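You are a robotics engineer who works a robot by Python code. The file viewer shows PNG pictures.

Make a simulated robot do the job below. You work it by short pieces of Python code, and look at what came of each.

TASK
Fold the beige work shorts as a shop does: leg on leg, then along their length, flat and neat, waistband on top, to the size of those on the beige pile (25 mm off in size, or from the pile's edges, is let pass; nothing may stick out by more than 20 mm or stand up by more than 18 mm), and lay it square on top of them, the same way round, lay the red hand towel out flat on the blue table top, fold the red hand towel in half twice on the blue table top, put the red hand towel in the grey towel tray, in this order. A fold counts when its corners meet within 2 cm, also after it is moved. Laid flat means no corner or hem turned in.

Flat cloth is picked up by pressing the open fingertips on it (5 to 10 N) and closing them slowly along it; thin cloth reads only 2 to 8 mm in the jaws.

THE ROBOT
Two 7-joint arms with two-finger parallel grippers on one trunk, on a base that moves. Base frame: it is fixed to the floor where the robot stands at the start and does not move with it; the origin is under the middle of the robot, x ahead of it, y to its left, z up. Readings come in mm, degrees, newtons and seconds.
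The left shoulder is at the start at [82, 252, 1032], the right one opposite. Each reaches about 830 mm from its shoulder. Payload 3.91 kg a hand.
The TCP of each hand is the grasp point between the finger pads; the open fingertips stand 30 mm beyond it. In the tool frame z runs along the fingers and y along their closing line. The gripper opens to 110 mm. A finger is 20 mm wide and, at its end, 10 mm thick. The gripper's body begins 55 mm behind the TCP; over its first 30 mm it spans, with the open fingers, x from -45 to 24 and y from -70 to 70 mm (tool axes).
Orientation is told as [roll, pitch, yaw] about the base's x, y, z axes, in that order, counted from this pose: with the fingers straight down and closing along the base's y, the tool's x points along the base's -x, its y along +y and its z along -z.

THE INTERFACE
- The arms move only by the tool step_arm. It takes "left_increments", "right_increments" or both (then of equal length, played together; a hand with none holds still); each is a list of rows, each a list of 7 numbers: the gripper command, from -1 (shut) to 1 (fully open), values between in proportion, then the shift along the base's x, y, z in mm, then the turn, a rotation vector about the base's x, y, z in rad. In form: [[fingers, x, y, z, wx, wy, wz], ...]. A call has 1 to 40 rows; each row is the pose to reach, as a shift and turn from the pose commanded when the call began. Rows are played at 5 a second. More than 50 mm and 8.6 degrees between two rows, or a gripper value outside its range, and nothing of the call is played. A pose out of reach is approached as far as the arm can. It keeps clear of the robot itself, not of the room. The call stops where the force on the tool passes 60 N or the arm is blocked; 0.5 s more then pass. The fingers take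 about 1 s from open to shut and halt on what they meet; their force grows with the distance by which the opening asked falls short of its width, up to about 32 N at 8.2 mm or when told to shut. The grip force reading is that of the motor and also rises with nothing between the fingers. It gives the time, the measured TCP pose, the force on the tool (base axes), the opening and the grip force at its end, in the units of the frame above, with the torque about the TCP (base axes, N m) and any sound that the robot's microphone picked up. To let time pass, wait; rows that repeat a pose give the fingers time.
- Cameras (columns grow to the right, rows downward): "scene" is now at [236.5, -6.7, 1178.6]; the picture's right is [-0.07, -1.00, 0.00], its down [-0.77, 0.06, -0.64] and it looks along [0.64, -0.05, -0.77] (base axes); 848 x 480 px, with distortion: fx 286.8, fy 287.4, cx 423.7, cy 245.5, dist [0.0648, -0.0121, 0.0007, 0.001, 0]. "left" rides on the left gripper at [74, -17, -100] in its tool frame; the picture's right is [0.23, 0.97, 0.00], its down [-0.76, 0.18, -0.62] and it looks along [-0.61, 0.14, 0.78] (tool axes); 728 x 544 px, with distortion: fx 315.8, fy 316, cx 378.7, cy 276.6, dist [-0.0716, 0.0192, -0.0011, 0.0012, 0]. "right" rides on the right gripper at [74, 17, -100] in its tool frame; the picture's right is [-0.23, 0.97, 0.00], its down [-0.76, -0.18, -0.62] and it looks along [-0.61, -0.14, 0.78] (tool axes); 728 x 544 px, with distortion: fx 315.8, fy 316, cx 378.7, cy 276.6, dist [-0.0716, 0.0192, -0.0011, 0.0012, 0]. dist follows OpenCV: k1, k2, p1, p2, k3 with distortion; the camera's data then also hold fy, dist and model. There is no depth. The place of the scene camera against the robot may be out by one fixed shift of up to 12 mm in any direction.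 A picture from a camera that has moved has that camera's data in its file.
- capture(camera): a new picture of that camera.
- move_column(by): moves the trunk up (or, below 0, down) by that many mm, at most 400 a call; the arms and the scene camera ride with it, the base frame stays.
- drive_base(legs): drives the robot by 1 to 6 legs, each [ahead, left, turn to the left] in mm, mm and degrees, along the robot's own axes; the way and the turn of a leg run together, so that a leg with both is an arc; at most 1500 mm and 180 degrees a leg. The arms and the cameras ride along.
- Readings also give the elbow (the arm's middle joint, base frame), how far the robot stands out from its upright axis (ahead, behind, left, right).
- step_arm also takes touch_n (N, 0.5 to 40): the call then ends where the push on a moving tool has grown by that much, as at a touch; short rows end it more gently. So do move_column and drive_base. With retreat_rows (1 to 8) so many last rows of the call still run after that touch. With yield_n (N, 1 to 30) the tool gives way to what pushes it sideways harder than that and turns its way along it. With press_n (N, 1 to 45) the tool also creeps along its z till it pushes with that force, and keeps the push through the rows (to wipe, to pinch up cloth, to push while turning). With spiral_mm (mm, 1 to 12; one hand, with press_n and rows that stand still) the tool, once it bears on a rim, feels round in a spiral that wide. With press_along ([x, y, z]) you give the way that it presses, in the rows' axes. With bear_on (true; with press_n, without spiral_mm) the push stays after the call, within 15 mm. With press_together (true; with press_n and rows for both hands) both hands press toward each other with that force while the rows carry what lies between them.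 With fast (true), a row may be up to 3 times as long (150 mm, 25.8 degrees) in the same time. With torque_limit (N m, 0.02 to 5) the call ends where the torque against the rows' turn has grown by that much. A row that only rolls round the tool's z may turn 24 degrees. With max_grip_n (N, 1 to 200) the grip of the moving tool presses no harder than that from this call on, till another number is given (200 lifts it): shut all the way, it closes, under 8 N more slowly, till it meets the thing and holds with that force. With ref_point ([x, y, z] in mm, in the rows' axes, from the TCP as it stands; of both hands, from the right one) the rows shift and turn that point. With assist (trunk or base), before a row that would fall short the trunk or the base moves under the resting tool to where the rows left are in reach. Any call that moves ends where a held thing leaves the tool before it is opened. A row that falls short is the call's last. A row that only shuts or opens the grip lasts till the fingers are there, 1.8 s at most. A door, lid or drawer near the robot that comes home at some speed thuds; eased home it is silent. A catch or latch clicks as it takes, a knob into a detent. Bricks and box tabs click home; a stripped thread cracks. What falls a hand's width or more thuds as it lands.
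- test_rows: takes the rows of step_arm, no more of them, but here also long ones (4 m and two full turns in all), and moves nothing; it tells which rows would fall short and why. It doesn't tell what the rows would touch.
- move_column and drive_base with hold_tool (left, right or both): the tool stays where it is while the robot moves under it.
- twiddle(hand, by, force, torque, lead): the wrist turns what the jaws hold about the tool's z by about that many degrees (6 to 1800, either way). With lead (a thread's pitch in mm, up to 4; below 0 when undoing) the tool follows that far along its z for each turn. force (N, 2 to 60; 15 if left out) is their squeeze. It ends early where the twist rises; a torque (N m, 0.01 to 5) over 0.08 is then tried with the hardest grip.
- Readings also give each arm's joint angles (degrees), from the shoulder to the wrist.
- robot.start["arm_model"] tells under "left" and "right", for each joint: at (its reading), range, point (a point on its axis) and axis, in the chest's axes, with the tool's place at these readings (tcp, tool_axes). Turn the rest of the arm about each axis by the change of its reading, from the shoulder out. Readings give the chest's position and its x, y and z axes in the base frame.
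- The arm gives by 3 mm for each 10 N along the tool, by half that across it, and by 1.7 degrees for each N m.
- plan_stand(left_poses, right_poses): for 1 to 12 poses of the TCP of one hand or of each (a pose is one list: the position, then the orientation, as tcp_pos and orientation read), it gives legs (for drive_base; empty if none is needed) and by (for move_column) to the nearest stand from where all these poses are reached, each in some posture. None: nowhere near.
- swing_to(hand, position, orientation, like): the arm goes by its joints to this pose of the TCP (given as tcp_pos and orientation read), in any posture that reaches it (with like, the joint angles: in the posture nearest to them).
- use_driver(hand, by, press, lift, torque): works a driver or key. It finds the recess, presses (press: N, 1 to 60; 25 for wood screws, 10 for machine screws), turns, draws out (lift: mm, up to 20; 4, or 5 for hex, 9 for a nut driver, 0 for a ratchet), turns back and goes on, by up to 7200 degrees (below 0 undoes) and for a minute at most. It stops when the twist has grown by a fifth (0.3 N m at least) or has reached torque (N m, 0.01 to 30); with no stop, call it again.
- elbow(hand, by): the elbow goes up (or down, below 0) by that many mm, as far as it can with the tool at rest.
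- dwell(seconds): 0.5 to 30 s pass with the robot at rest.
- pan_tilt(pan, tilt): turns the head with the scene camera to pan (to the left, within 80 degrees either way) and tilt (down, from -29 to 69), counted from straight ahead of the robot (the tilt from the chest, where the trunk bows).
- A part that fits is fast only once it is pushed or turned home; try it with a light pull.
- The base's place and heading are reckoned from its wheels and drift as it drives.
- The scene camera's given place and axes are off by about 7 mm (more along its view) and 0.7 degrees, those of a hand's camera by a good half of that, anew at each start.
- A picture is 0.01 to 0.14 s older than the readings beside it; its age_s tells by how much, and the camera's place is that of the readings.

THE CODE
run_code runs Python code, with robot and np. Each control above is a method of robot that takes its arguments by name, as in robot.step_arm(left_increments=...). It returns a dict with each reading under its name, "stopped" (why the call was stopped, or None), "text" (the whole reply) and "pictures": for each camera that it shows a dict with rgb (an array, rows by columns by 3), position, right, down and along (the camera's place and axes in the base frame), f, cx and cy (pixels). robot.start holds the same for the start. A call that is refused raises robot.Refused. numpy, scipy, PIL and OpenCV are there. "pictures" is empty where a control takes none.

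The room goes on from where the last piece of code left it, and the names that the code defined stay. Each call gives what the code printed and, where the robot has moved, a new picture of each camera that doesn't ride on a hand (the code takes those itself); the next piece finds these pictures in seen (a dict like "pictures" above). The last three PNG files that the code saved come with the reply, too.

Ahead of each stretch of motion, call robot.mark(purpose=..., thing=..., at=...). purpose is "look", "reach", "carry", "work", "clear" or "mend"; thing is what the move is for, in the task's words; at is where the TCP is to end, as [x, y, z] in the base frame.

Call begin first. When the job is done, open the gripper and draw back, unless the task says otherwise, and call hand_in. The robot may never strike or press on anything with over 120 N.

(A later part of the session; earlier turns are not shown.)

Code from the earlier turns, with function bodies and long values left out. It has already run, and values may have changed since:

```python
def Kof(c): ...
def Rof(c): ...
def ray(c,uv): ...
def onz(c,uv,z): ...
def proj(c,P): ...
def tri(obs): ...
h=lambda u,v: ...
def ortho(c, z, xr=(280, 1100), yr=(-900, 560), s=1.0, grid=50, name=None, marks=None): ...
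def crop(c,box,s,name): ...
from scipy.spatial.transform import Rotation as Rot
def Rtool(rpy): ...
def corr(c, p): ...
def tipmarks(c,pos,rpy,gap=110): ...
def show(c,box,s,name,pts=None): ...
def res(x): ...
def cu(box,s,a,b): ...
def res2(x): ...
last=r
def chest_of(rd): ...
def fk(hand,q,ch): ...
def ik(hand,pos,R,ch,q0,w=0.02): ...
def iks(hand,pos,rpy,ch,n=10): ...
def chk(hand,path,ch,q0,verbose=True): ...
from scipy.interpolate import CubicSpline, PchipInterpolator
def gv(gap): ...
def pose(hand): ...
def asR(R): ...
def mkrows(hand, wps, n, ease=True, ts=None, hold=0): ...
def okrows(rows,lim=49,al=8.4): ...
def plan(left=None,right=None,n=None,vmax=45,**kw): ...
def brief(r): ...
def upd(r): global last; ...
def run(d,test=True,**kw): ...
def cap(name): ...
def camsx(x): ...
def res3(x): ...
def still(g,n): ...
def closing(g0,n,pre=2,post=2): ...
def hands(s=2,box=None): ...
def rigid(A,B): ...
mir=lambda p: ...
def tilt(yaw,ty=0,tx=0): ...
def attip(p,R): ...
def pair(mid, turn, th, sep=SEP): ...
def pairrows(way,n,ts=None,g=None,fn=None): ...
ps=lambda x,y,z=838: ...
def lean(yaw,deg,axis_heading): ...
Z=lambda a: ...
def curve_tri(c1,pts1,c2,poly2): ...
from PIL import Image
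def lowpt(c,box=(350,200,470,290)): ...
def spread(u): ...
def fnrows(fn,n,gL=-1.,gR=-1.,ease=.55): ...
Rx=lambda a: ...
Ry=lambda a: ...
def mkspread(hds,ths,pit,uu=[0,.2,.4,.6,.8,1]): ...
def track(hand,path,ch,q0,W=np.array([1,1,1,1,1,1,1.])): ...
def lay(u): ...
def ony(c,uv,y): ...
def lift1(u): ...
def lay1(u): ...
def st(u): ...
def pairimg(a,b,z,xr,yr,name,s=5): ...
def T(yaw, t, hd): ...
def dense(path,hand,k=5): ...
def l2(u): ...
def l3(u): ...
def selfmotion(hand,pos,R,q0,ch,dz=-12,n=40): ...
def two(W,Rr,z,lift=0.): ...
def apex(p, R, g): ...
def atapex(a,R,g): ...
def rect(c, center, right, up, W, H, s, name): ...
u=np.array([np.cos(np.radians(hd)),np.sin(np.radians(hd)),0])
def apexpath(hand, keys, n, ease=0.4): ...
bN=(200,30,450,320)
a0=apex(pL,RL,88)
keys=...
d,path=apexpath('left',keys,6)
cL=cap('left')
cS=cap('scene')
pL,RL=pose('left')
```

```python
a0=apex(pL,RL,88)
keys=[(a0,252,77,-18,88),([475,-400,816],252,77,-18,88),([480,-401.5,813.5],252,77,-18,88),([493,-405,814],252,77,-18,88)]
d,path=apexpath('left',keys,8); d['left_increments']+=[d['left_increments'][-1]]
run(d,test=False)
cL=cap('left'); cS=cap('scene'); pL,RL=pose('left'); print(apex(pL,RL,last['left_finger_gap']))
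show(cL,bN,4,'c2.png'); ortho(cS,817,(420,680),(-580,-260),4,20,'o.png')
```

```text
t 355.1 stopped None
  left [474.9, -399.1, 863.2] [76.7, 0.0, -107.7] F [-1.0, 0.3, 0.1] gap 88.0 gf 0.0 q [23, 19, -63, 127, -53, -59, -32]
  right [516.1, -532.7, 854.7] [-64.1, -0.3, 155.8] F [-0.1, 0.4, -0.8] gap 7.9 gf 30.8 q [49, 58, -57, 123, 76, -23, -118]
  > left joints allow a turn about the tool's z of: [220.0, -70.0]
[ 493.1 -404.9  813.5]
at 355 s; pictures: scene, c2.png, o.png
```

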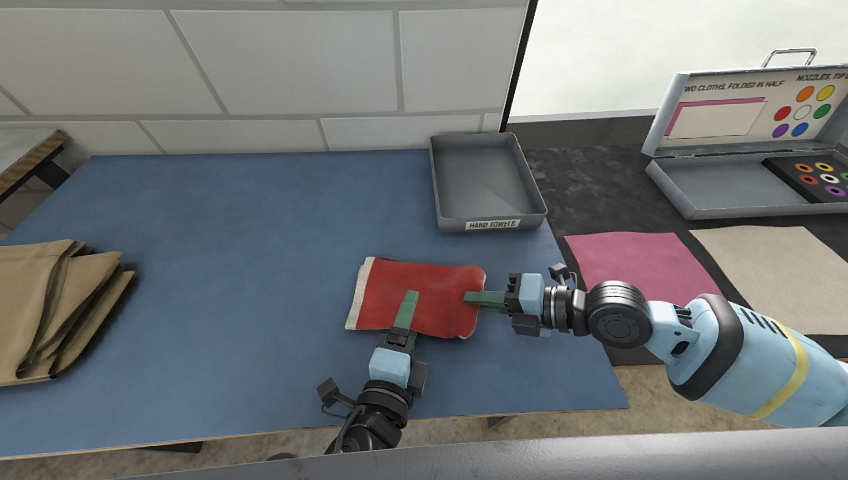

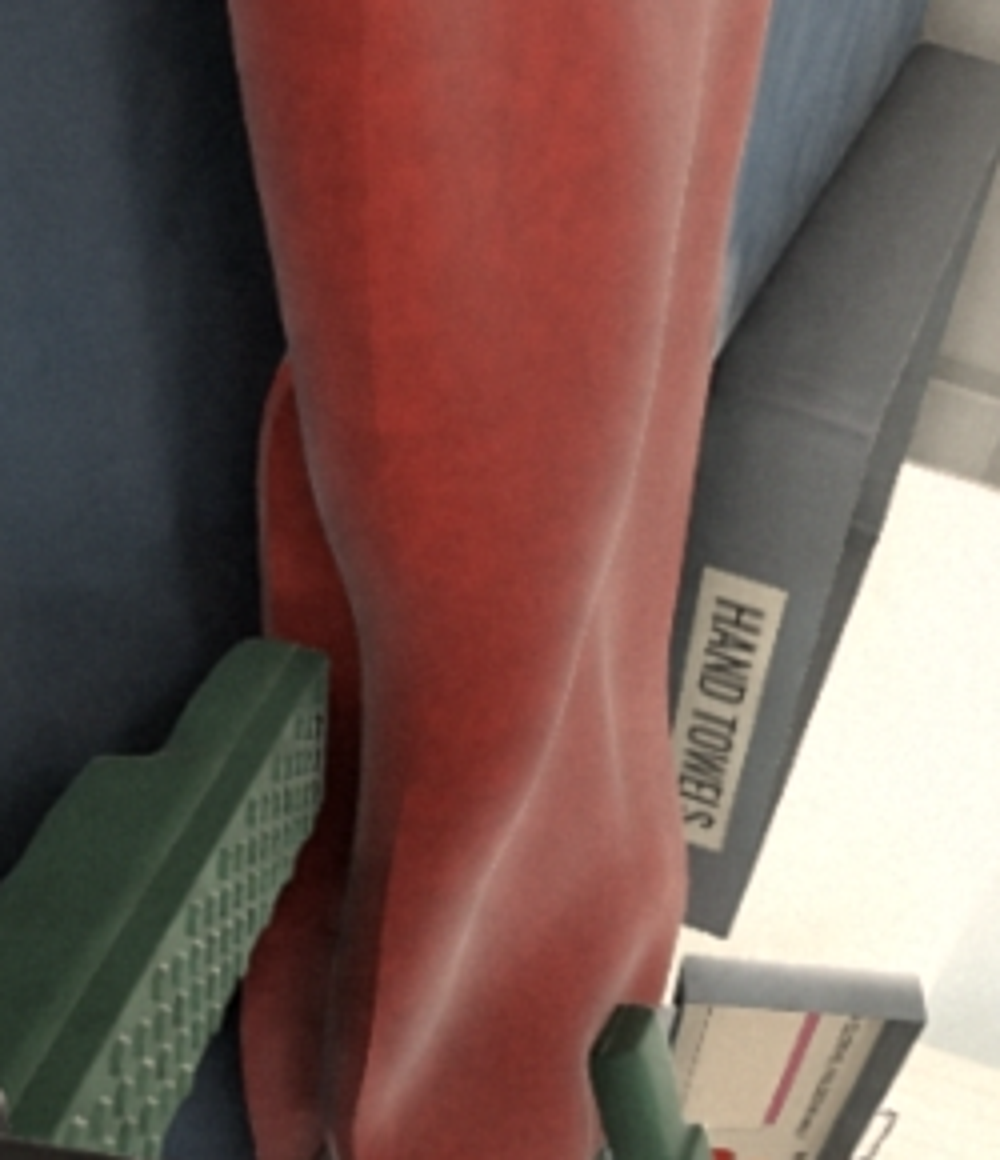

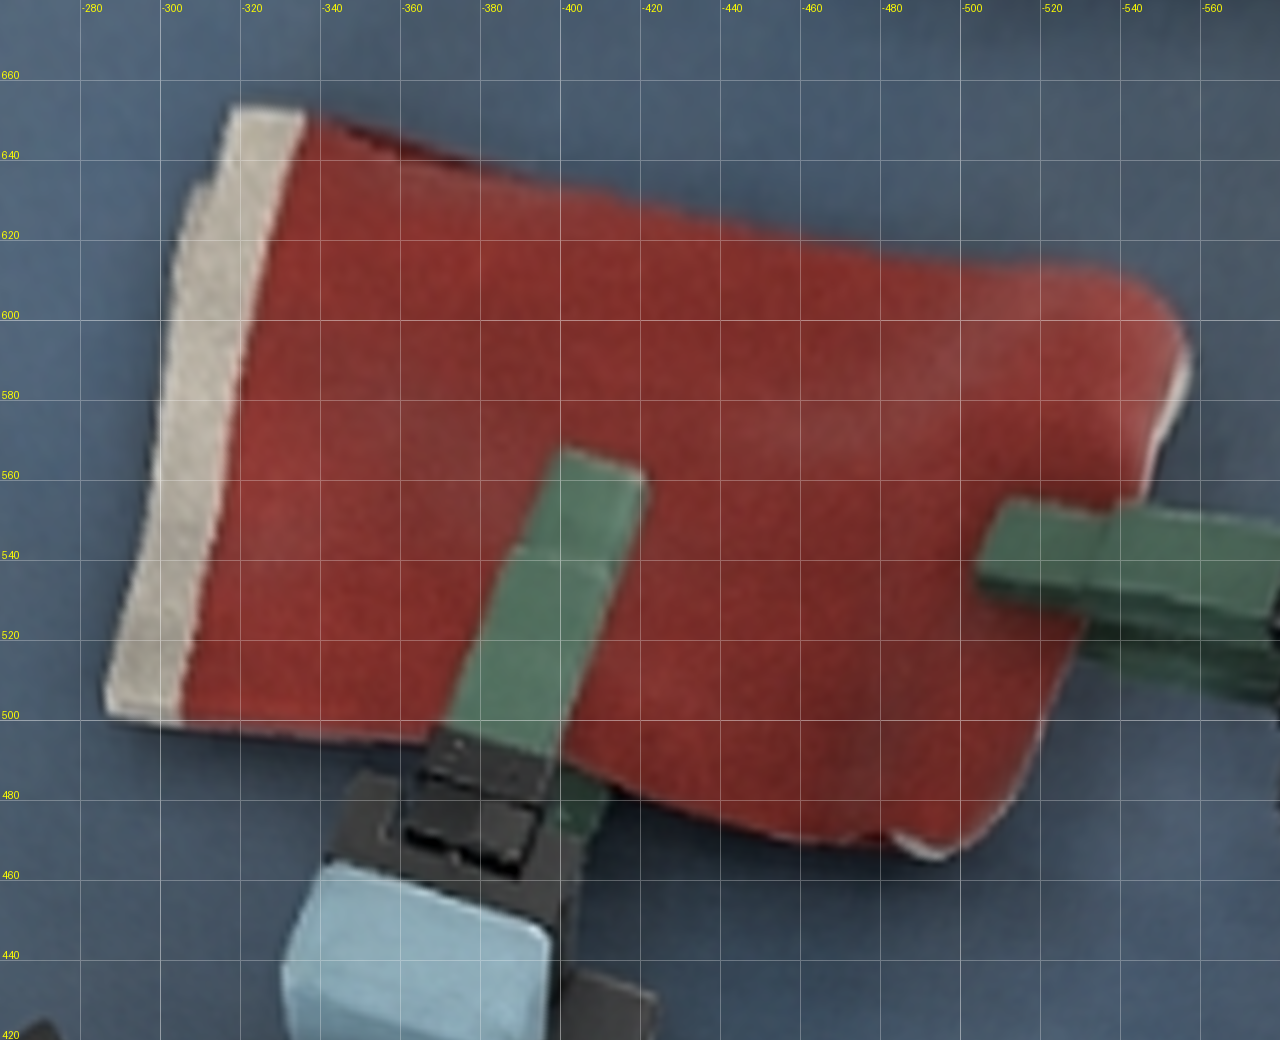

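```python
a0=apex(pL,RL,88)
keys=[(a0,252,77,-18,88),([495,-405,826],252,78,-18,88),([502,-396,835],252,79,-18,88),([528,-362,834],252,79,-18,88)]
d,path=apexpath('left',keys,10); d['left_increments']+=[d['left_increments'][-1]]
run(d,test=False)
cL=cap('left'); cS=cap('scene'); pL,RL=pose('left'); print(apex(pL,RL,last['left_finger_gap']))
show(cL,(0,0,728,400),2,'c2.png'); ortho(cS,817,(420,680),(-580,-260),4,20,'o.png')
```

```text
t 357.6 stopped None
  left [508.0, -355.4, 883.3] [78.9, 0.2, -108.3] F [-1.1, 0.3, 0.5] gap 88.0 gf 0.1 q [27, 27, -58, 131, -46, -56, -31]
  right [516.0, -532.7, 854.6] [-64.1, -0.3, 155.8] F [0.0, 0.4, -0.7] gap 7.9 gf 30.9 q [49, 58, -57, 123, 76, -23, -118]
  > left joints allow a turn about the tool's z of: [220.0, -110.0]
[ 528.  -361.8  834.3]
at 358 s; pictures: scene, c2.png, o.png
```

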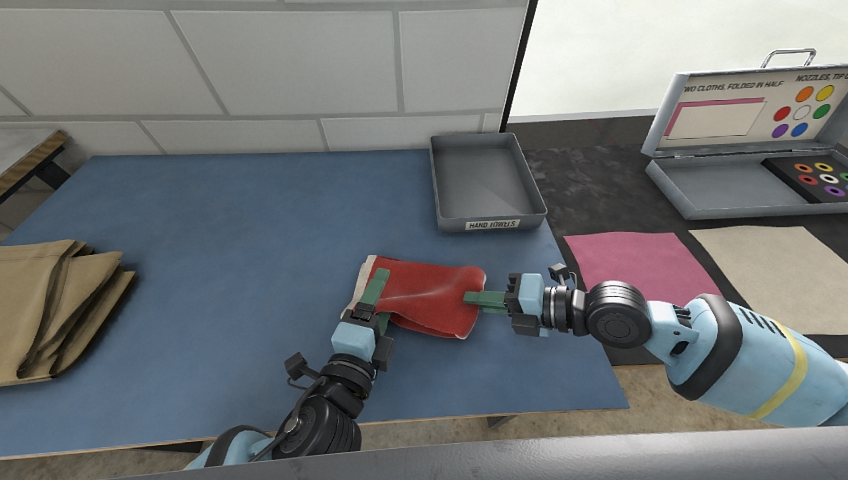

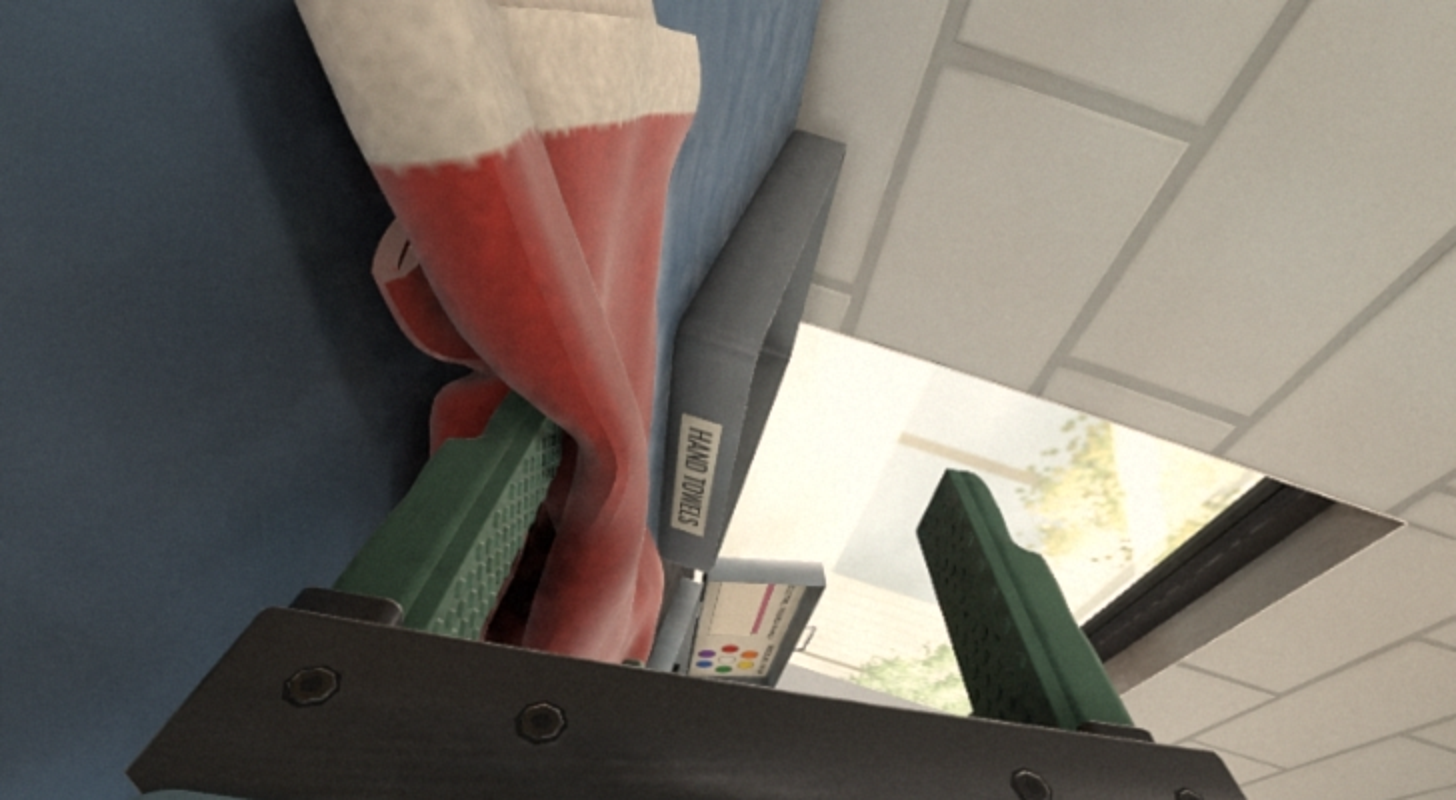

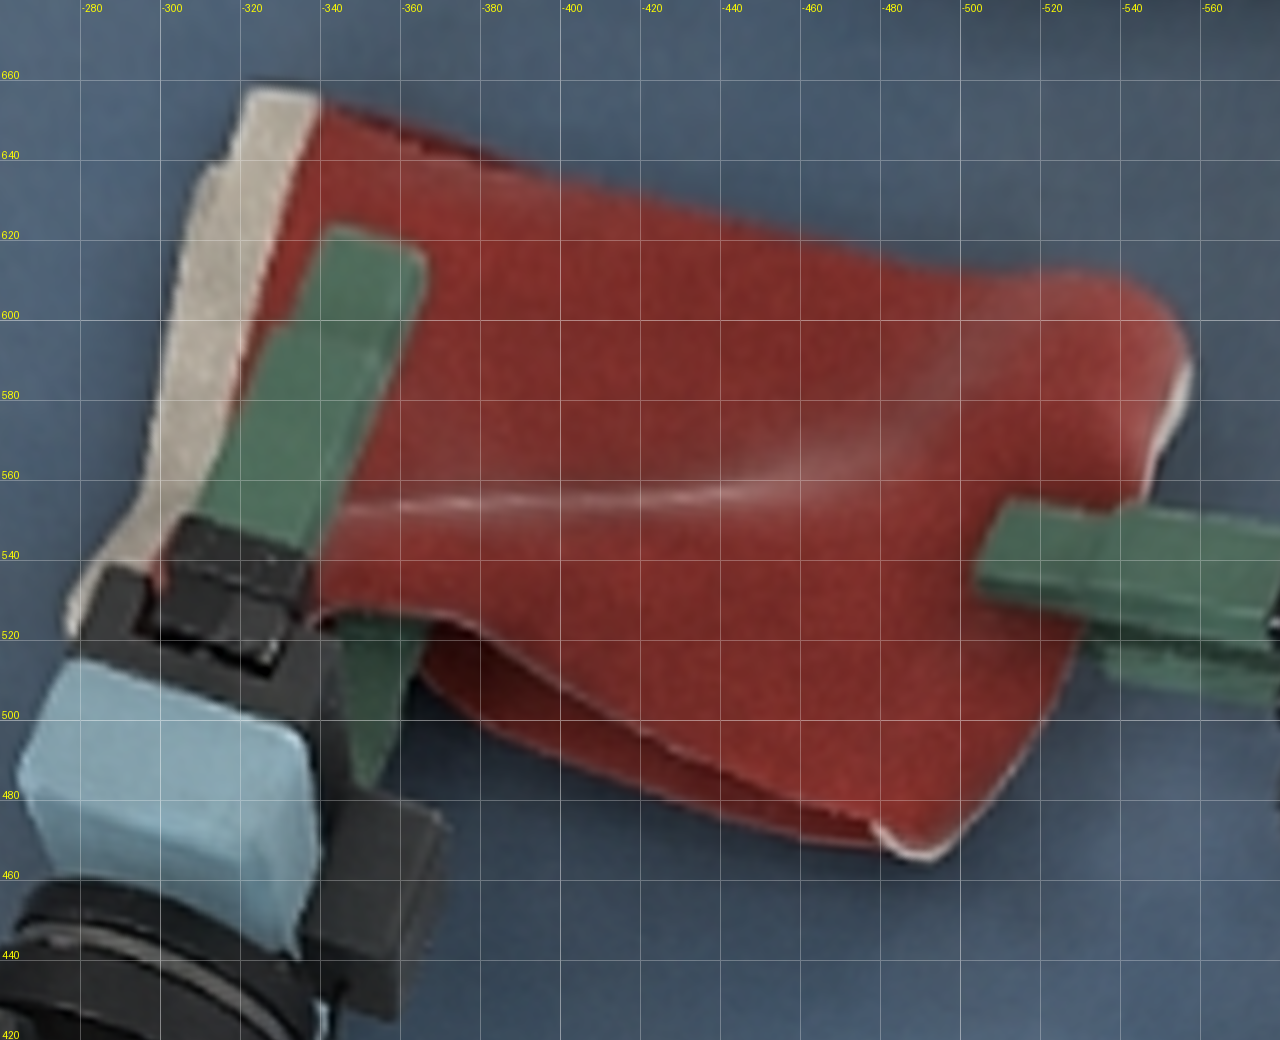

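```python
show(cL,(150,60,330,260),6,'c1.png')
```

```text
at 358 s; pictures: c1.png
```

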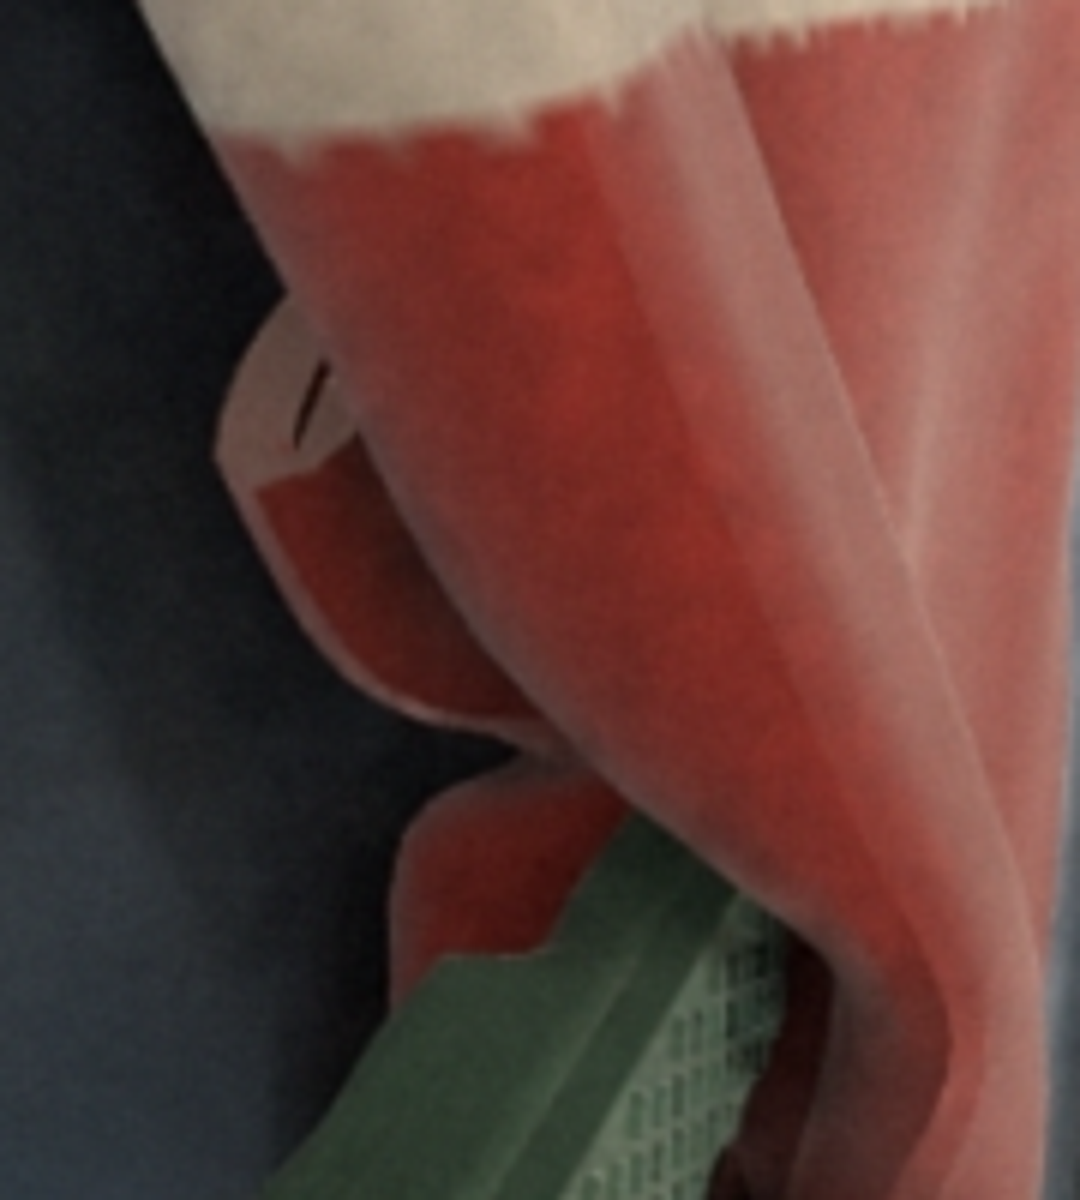

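```python
cp,cRm=chest_of(last)
for back,dz in ((150,0),(200,-40)):
    ch2=(cp+np.array([-back,3,dz]),cRm)
    print('back',back,'right')
    chk('right',[(attip([335,-450,1040],T(270,0,0)),T(270,0,0)),(attip([335,-450,975],T(270,0,0)),T(270,0,0)),(attip([540,-450,845],T(270,0,0)),T(270,0,0)),(attip([540,-450,845],T(270,20,180)),T(270,20,180)),(attip([400,-500,815],T(270,0,0)),T(270,0,0))],ch2,[50,30,-50,100,60,-60,-60])
    print('left')
    P=[]
    for a,t,h_ in (([300,-440,800],90,-10),([350,-450,795],90,-10),([350,-450,800],90,0),([385,-450,815],80,0)):
        R=T(270+h_,t,h_); P.append((atapex(a,R,40),R))
    for a,t in (([480,-450,1000],30),([560,-450,1060],0),([500,-450,1310],30)):
        R=T(270,t,0); P.append((attip(a,R),R))
    chk('left',P,ch2,last['left_joint angles'])
```

```text
back 150 right
   [ 335. -450. 1070.] [ 107.1   16.8  -63.6  115.9   93.9 -115.  -172. ] err 2 0.9 marg 0 j6 elb [ 337.2 -728.6 1129.2]
   [ 335. -450. 1005.] [ 109.8   21.1  -78.4  119.    90.  -101.2 -172. ] err 4 2.0 marg 0 j7 elb [ 331.8 -750.7 1137.4]
   [ 540. -450.  875.] [ 136.3    1.  -141.4   92.2   90.   -36.7 -172. ] err 32 21.7 marg 0 j7 elb [ 331.8 -645.4 1259.6]
   [ 550.3 -450.   873.2] [ 121.1   11.4 -116.8   86.7   90.   -62.4 -172. ] err 60 36.4 marg 0 j7 elb [ 343.5 -697.7 1182.5]
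   [ 400. -500.  845.] [ 139.7    6.7 -144.6  112.4   90.   -35.  -172. ] err 11 7.3 marg 0 j7 elb [ 324.5 -679.7 1277.1]
left
   [ 270.5 -434.8  820. ] [ 16.7  11.5 -70.5 107.5 -91.6 -61.8  -4.5] err 0 0.0 marg 35 j2 elb [ -11.4 -108.1  828.6]
   [ 320.5 -444.8  815. ] [ 23.8   9.4 -69.1 102.7 -85.4 -60.8  -4.1] err 0 0.0 marg 32 j2 elb [  30.4 -120.9  825.5]
   [ 320. -450.  820.] [ 23.    2.8 -68.9  97.8 -88.8 -70.1  -5. ] err 0 0.0 marg 26 j2 elb [  25.1 -159.7  824.6]
   [ 358.9 -450.   839.9] [ 28.1   1.4 -65.9 104.1 -70.3 -71.6 -18.7] err 0 0.0 marg 24 j2 elb [  55.6 -167.7  826.5]
   [ 465. -450. 1026.] [  62.7  -23.   -33.3  101.5  -17.3 -115.   -60.4] err 14 5.6 marg 0 j2 elb [ 225.3 -297.1  937.8]
   [ 560. -450. 1090.] [126.6 -10.4 -88.   36.   97.1 -99.4 -41.7] err 0 0.0 marg 13 j2 elb [ 336.6 -243.6 1226.3]
   [ 485. -450. 1336.] [ 153.1   -1.9  -82.6   59.7   93.5 -100.9  -26.5] err 0 0.0 marg 14 j6 elb [ 280.1 -193.7 1367.9]
back 200 right
   [ 335. -450. 1070.] [ 113.9   15.9  -64.1  107.1   95.7 -115.  -172. ] err 18 7.4 marg 0 j7 elb [ 289.6 -723.5 1127.5]
   [ 335. -450. 1005.] [ 110.7   18.4  -72.2  111.1   90.  -107.9 -172. ] err 18 7.9 marg 0 j7 elb [ 286.4 -736.2 1105.5]
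   [ 540. -450.  875.] [ 138.6    0.9 -141.4   88.    90.   -36.1 -172. ] err 42 27.9 marg 0 j7 elb [ 277.4 -644.7 1232.5]
   [ 550.3 -450.   873.2] [ 122.6   11.1 -113.5   81.4   90.   -64.4 -172. ] err 72 42.1 marg 0 j7 elb [ 292.9 -695.3 1152.6]
   [ 400. -500.  845.] [ 142.6    8.6 -142.3  109.7   90.   -37.9 -172. ] err 20 13.6 marg 0 j7 elb [ 266.8 -689.6 1253.3]
left
   [ 270.5 -434.8  820. ] [ 22.7  10.4 -67.5 112.2 -80.8 -60.2 -13.7] err 0 0.0 marg 32 j4 elb [ -25.  -114.7  786. ]
   [ 320.5 -444.8  815. ] [ 31.    8.9 -67.  106.2 -74.5 -60.4 -11.9] err 0 0.0 marg 32 j2 elb [  23.1 -124.6  788.9]
   [ 320. -450.  820.] [ 30.6   2.2 -67.3 101.3 -79.2 -70.  -12.2] err 0 0.0 marg 25 j2 elb [  19.9 -163.3  788. ]
   [ 358.9 -450.   839.9] [ 37.4   0.7 -64.3 105.2 -60.5 -74.3 -23.9] err 0 0.0 marg 24 j2 elb [  59.6 -172.6  796.6]
   [ 465. -450. 1026.] [  76.3  -23.   -28.2   88.6  -10.2 -115.   -59. ] err 12 3.8 marg 0 j2 elb [ 223.2 -295.9  952.7]
   [ 560. -450. 1090.] [ 125.9  -21.9  -41.3   10.7   47.2 -102.7  -58.6] err 19 5.2 marg 1 j2 elb [ 262.  -296.2 1199.6]
   [ 485. -450. 1336.] [ 154.1  -17.7  -76.2   20.5   82.5 -102.6  -50.5] err 0 0.0 marg 5 j2 elb [ 204.2 -281.7 1320.1]
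at 358 s; pictures: none, as the robot has not moved
```

```python
robot.mark(purpose='mend',thing='red hand towel: make room to take its hem at the table edge',at=[348.,-352.,883.])
r=robot.drive_base(legs=[[-160,0,0]],hold_tool='right'); upd(r); print(r['robot x, y, heading'],r['chest position'])
cL=cap('left'); cS=cap('scene')
show(cL,(0,0,728,400),2,'c2.png'); ortho(cS,806,(300,720),(-640,-200),2.8,20,'o.png')
```

```text
t 361.6 stopped None
  left [344.5, -351.8, 883.2] [78.9, 0.2, -108.2] F [-0.8, 0.1, 0.1] gap 88.0 gf 0.1 q [27, 27, -58, 131, -46, -56, -31]
  right [512.8, -533.0, 854.1] [-64.4, -0.2, 155.9] F [0.1, 0.2, -0.6] gap 7.9 gf 31.3 q [63, 40, -52, 90, 100, -38, -144]
[-49.7, -400.5, -0.9] [-13.2, -398.9, 1167.1]
at 362 s; pictures: scene, c2.png, o.png
```

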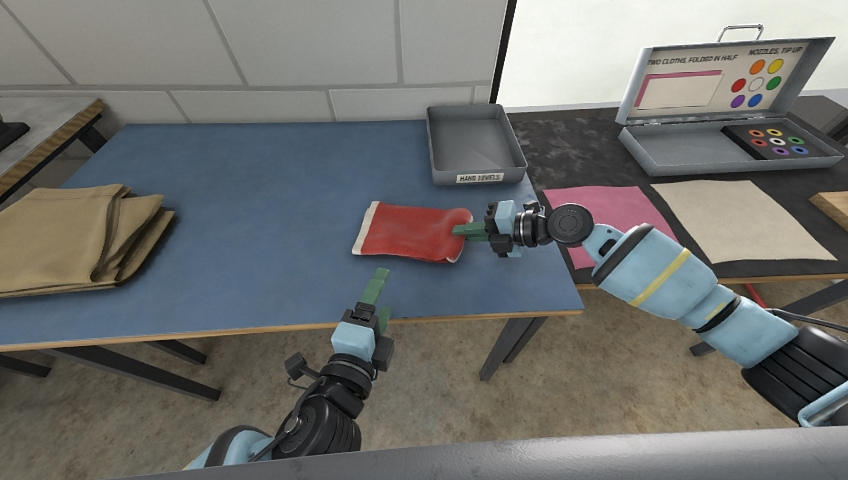

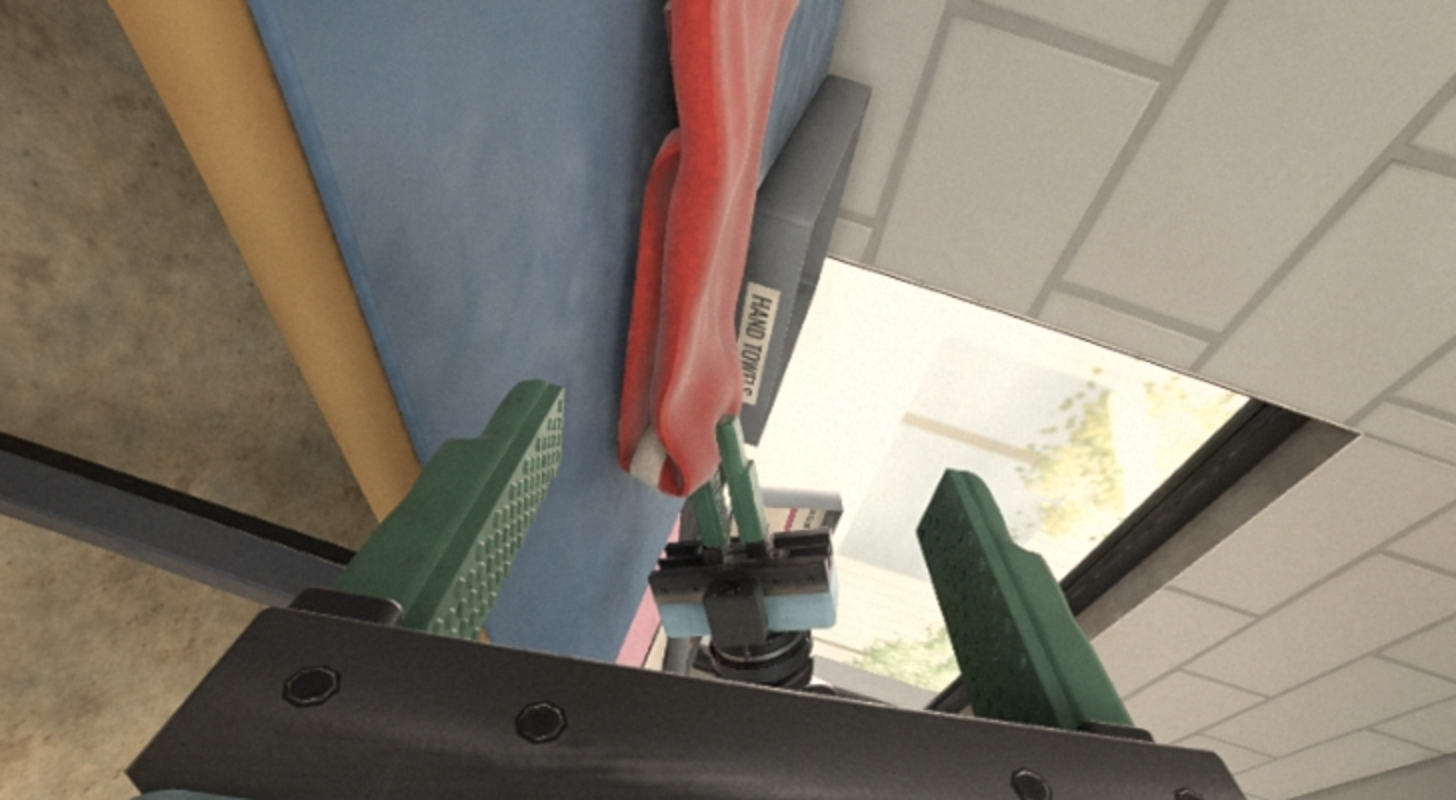

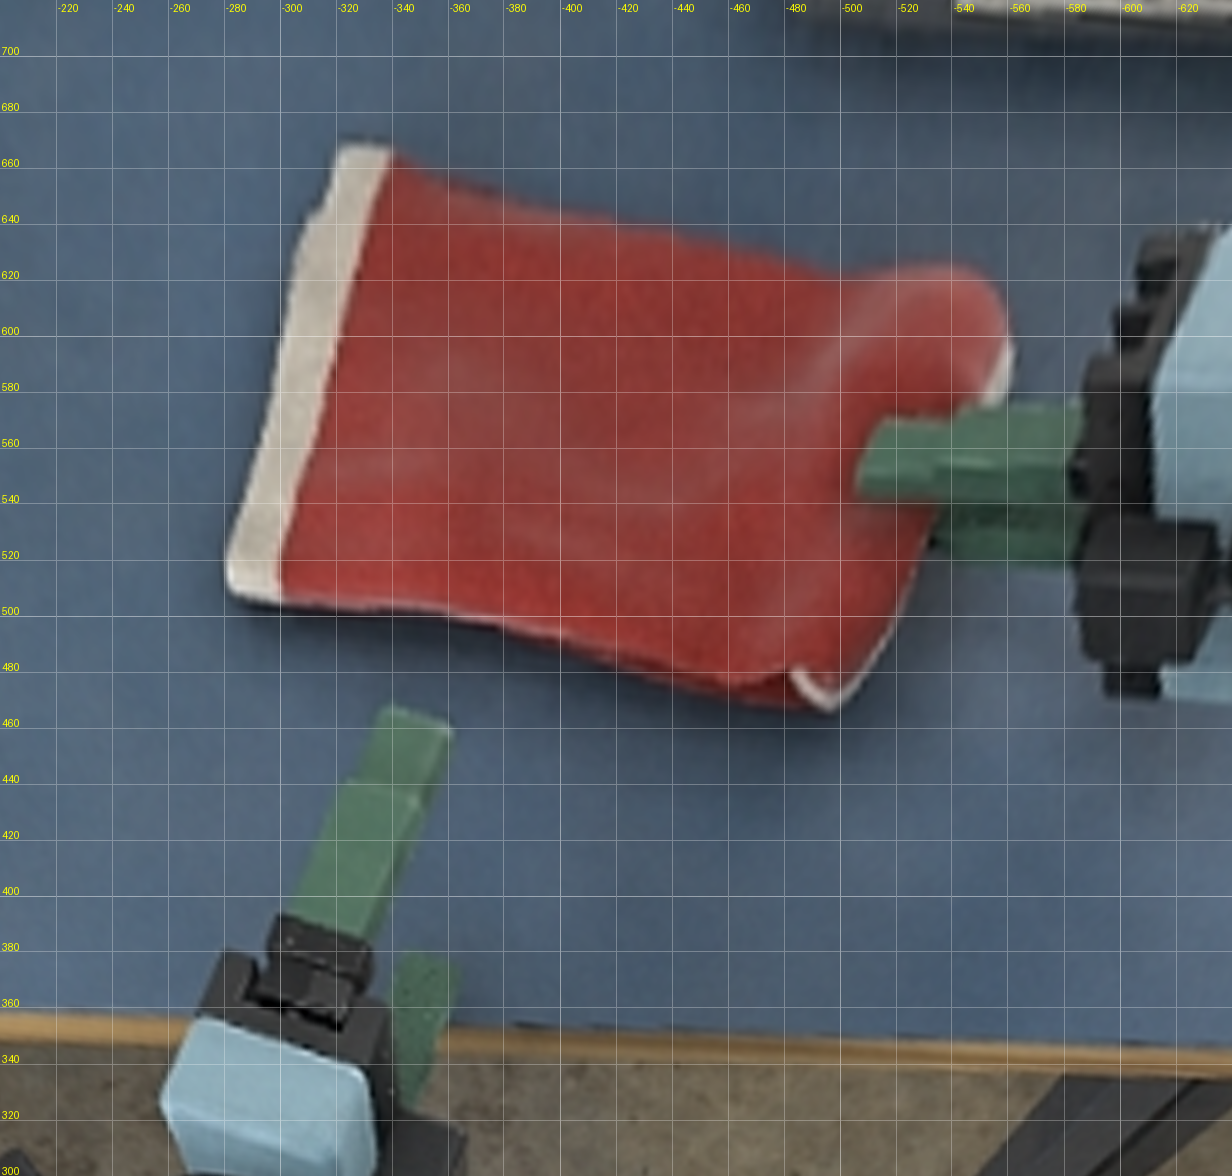

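```python
def tippath(hand,keys,n,g,ease=.4,ts=None):
    # keys: (tip, yaw, tilt, heading)
    K=np.array([list(k[0])+list(k[1:]) for k in keys],float)
    if ts is None:
        dd=[max(np.linalg.norm(K[i+1,:3]-K[i,:3]),3.5*abs(K[i+1,3]-K[i,3]),3.5*abs(K[i+1,4]-K[i,4]),1) for i in range(len(K)-1)]
        t=np.r_[0,np.cumsum(dd)]
    else: t=np.array(ts,float)
    t=t/t[-1]; f=PchipInterpolator(t,K)
    uu=np.arange(1,n+1)/n; uu=(1-ease)*uu+ease*(3*uu**2-2*uu**3); p0,Rs0=pose(hand); rows=[]; path=[]
    for x in np.clip(uu,0,1):
        k=f(x); R=T(k[3],k[4],k[5]); p=attip(k[:3],R); path.append((p,R))
        rows.append([float(g(x) if callable(g) else g)]+list(map(float,p-p0))+list(map(float,Rot.from_matrix(R@Rs0.T).as_rotvec())))
    return {hand+'_increments':rows},path
pR,RR_=pose('right'); tipR=pR+30*RR_[:,2]; print(tipR, np.degrees(Rot.from_matrix(RR_@T(156,64.4,66).T).magnitude()))
keys=[(tipR,156,64.4,66),([530,-475,930],156,48,66),([520,-445,1020],150,26,60),([490,-450,1065],100,15,30),([430,-450,1065],0,15,10),([370,-450,1060],-90,12,0),([335,-450,1045],-90,10,0),([335,-450,975],-90,5,0),([450,-450,935],-90,0,0),([540,-450,845],-90,0,0)]
d,path=tippath('right',keys,60,-1)
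Q=track('right',path,chest_of(last),last['right_joint angles'])
for (p,R),q in list(zip(path,Q))[::3]+[(path[-1],Q[-1])]: print(p.round(),q.round(), round(np.linalg.norm(fk('right',q,chest_of(last))[0]-p)))
```

```text
[ 523.8 -508.3  841.1] 0.22360677504512702
[ 515. -527.  868.] [  66.   40.  -54.   91.   96.  -39. -138.] 0
[ 520. -508.  917.] [  77.   39.  -58.   95.   85.  -47. -119.] 0
[ 521. -485.  976.] [  89.   35.  -62.   96.   80.  -63. -104.] 0
[ 515. -458. 1041.] [104.  26. -66.  92.  80. -82. -90.] 0
[ 505. -454. 1070.] [110.  22. -68.  91.  80. -90. -74.] 0
[ 492. -454. 1090.] [113.  20. -69.  91.  80. -97. -48.] 0
[ 478. -454. 1094.] [ 114.   19.  -68.   93.   80. -100.  -21.] 0
[ 464. -453. 1094.] [ 114.   19.  -68.   97.   79. -102.    4.] 0
[ 450. -452. 1094.] [ 113.   19.  -67.  100.   79. -104.   29.] 0
[ 436. -452. 1094.] [ 113.   19.  -67.  103.   78. -107.   56.] 0
[ 421. -451. 1094.] [ 112.   19.  -66.  105.   78. -109.   82.] 0
[ 409. -451. 1094.] [ 111.   18.  -65.  107.   78. -111.  113.] 0
[ 399. -450. 1093.] [ 110.   17.  -64.  109.   79. -113.  145.] 0
[ 383. -450. 1091.] [ 110.   17.  -63.  111.   80. -115.  170.] 0
[ 353. -450. 1087.] [ 107.   18.  -61.  114.   82. -115.  172.] 17
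[ 332. -450. 1024.] [  95.   19.  -61.  118.   77. -115.  172.] 18
[ 363. -450.  987.] [  92.   17.  -63.  111.   74. -115.  172.] 4
[ 440. -450.  969.] [  95.   14.  -65.   93.   71. -110.  160.] 0
[ 486. -450.  939.] [  96.   12.  -67.   81.   68. -104.  151.] 0
[ 522. -450.  901.] [ 95.   9. -69.  68.  66. -98. 143.] 0
[ 540. -450.  875.] [ 95.   6. -71.  60.  64. -94. 139.] 0
at 362 s; pictures: none, as the robot has not moved
```

```python
keys=[(tipR,156,64.4,66),([530,-475,930],156,48,66),([522,-445,1020],150,26,60),([495,-450,1062],100,15,30),([450,-450,1064],15,15,10),([405,-450,1058],-62,12,0)]
dR,path=tippath('right',keys,40,-1,ease=.45)
pL,RL=pose('left'); aL=apex(pL,RL,88)
dL,_=apexpath('left',[(aL,252,79,-18,88),([300,-375,832],255,82,-15,80),([262,-405,822],260,86,-10,64)],14)
dL['left_increments']+=[dL['left_increments'][-1]]*26
print(okrows(dR['right_increments']),okrows(dL['left_increments']))
robot.mark(purpose='mend',thing='red hand towel: lift it and turn its open end to the table edge',at=[float(v) for v in path[-1][0]])
run({**dR,**dL})
cL=cap('left'); cS=cap('scene'); cR=cap('right')
show(cL,(0,0,728,400),2,'c2.png'); show(cS,(330,60,630,330),4,'o.png')
```

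```text
False True
Traceback (most recent call last):
  File "code171", line 8, in <module>
    run({**dR,**dL})
    ~~~^^^^^^^^^^^^^
  File "code12", line 49, in run
    r=robot.step_arm(**d,**kw)
Refused: row 14 steps farther than a row can; nothing moved
at 362 s; pictures: scene
```

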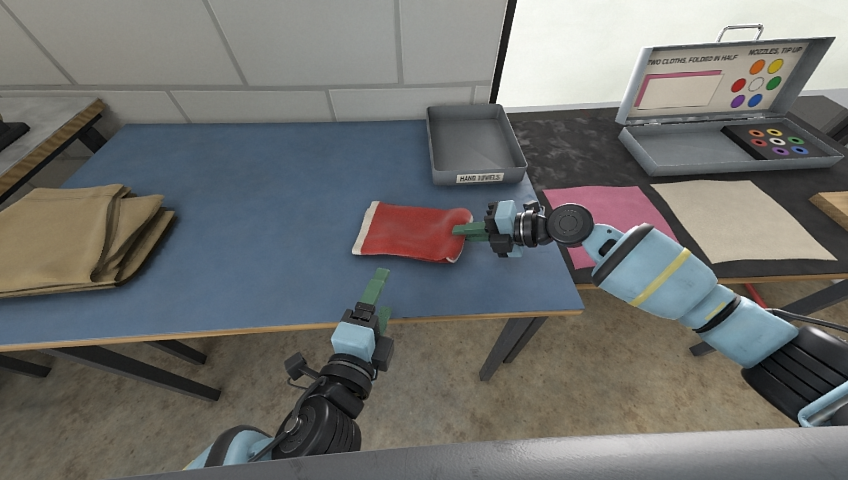

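```python
keys=[(tipR,156,64.4,66),([530,-475,930],156,48,66),([522,-445,1020],150,26,60),([500,-450,1062],118,16,40),([485,-450,1064],88,15,25)]
dR,path=tippath('right',keys,22,-1,ease=.4)
dL['left_increments']=dL['left_increments'][:22]
print(okrows(dR['right_increments']),okrows(dL['left_increments']))
run({**dR,**dL})
cL=cap('left'); cS=cap('scene'); cR=cap('right')
show(cL,(0,0,728,400),2,'c2.png'); show(cS,(330,30,630,300),4,'o.png')
```

```text
True True
t 366.6 stopped None
  left [234.4, -399.8, 856.2] [86.0, -0.3, -100.0] F [-1.0, 0.3, 0.8] gap 63.2 gf 0.0 q [22, 20, -79, 122, -81, -73, -14]
  right [478.0, -453.0, 1092.6] [-13.6, -6.6, 88.7] F [-0.1, 0.0, -1.2] gap 7.4 gf 27.9 q [114, 19, -68, 94, 79, -101, -18]
  > left joints allow a turn about the tool's z of: [160.0, -10.0]
  > right joints allow a turn about the tool's z of: [190.0, -150.0]
at 367 s; pictures: scene, c2.png, o.png
```

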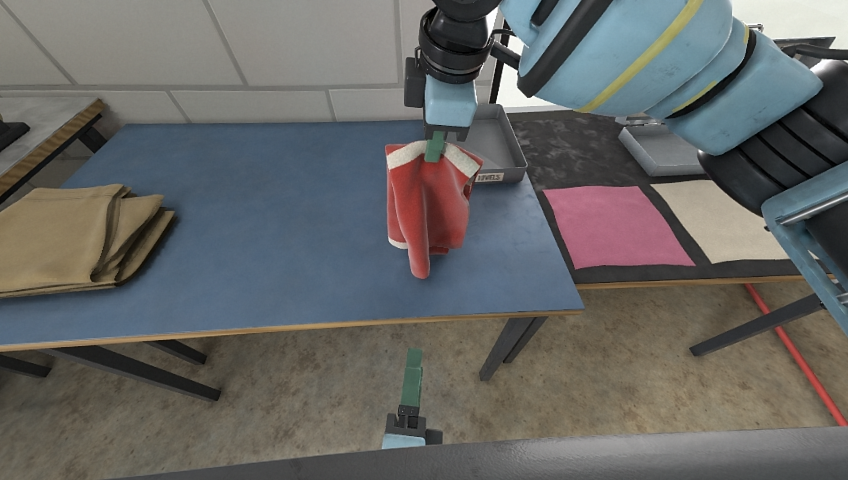

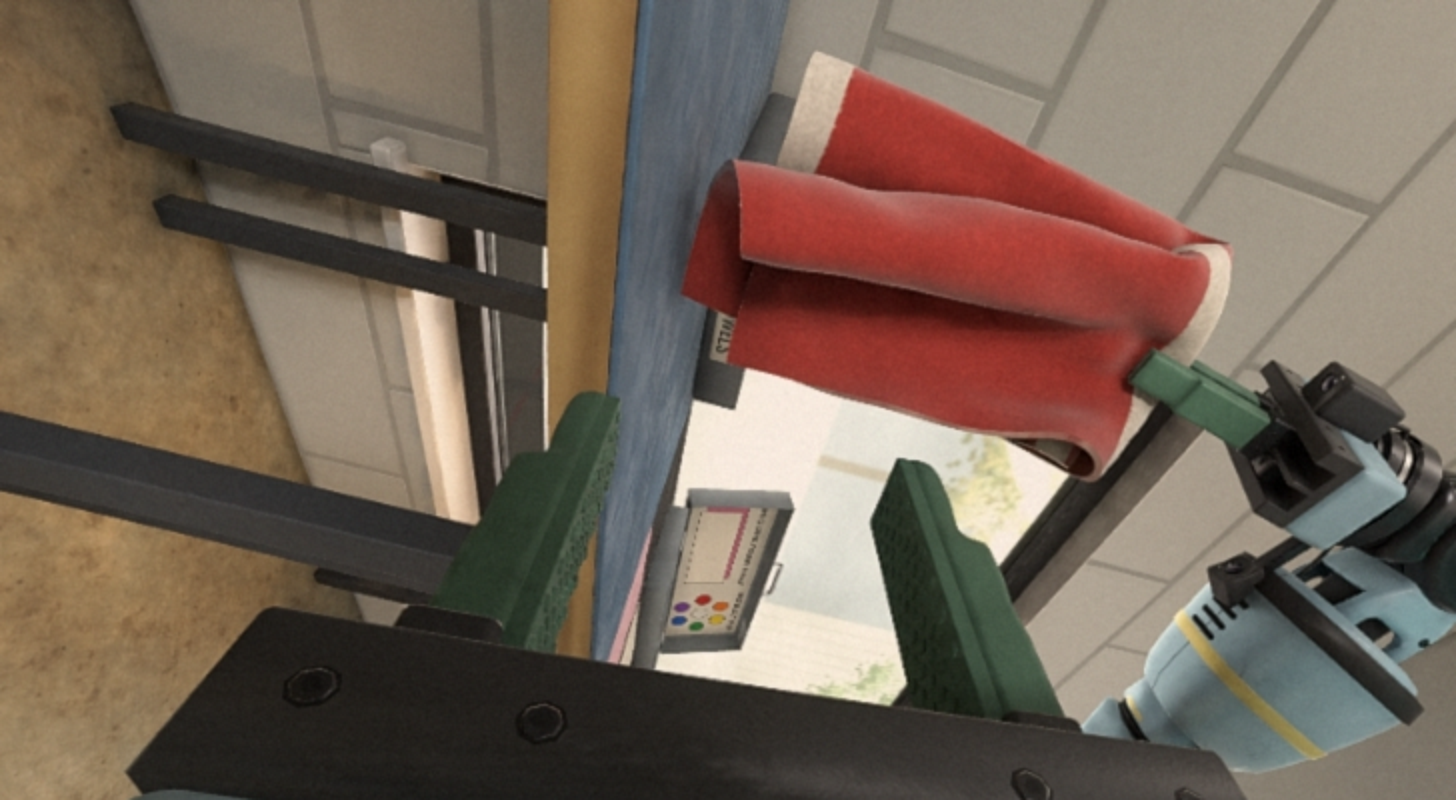

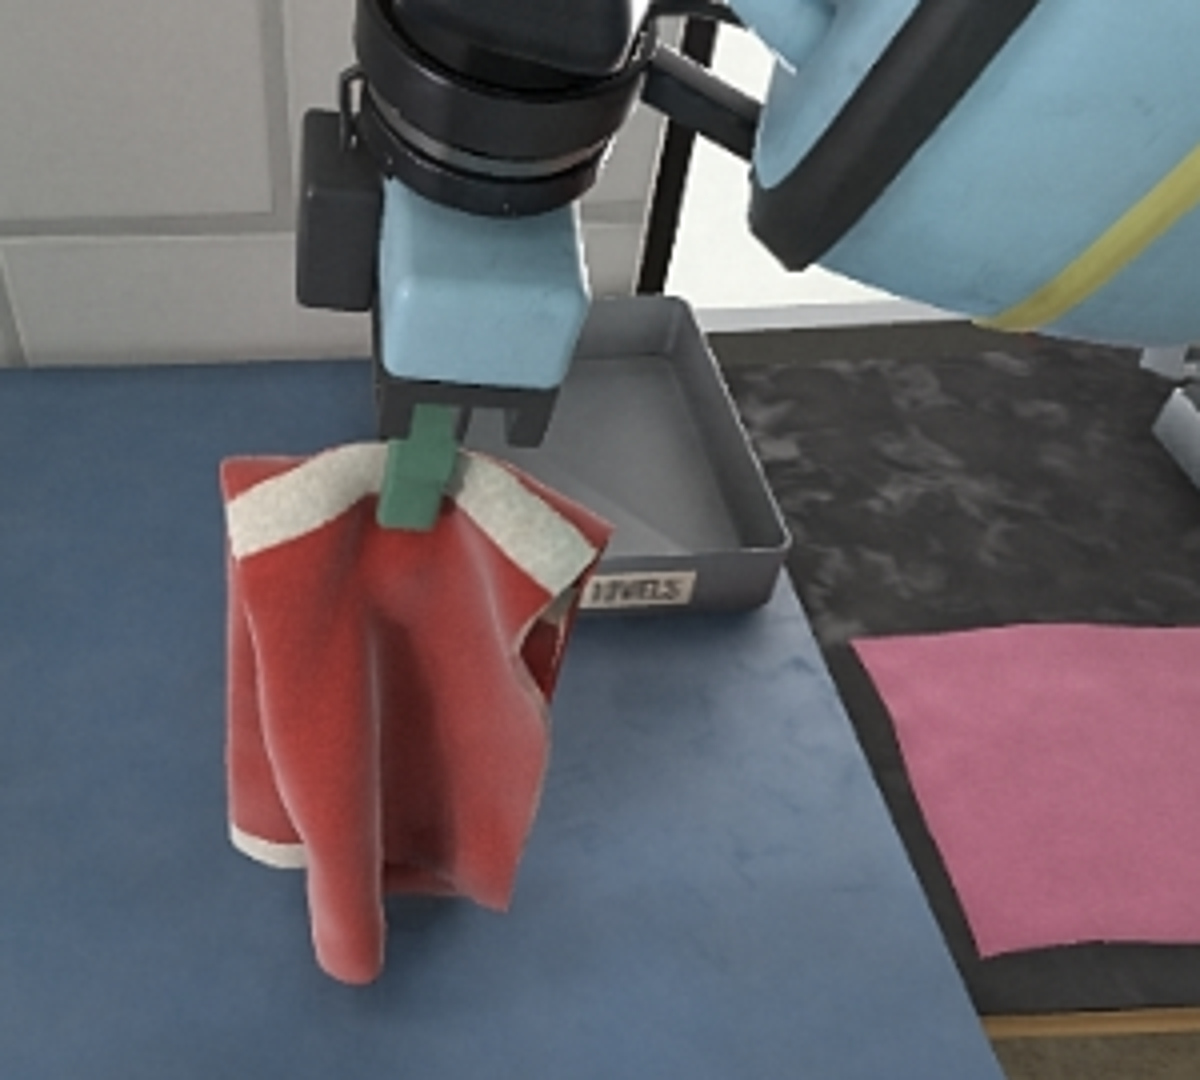

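```python
im=Image.fromarray(cL['rgb']).crop((310,0,650,270)).rotate(90,expand=True); im.resize((im.width*4,im.height*4),Image.BICUBIC).save('c1.png')
show(cR,(100,0,650,400),2.4,'c2.png'); show(cS,(375,130,495,290),7,'o.png')
```

```text
at 367 s; pictures: c1.png, c2.png, o.png
```

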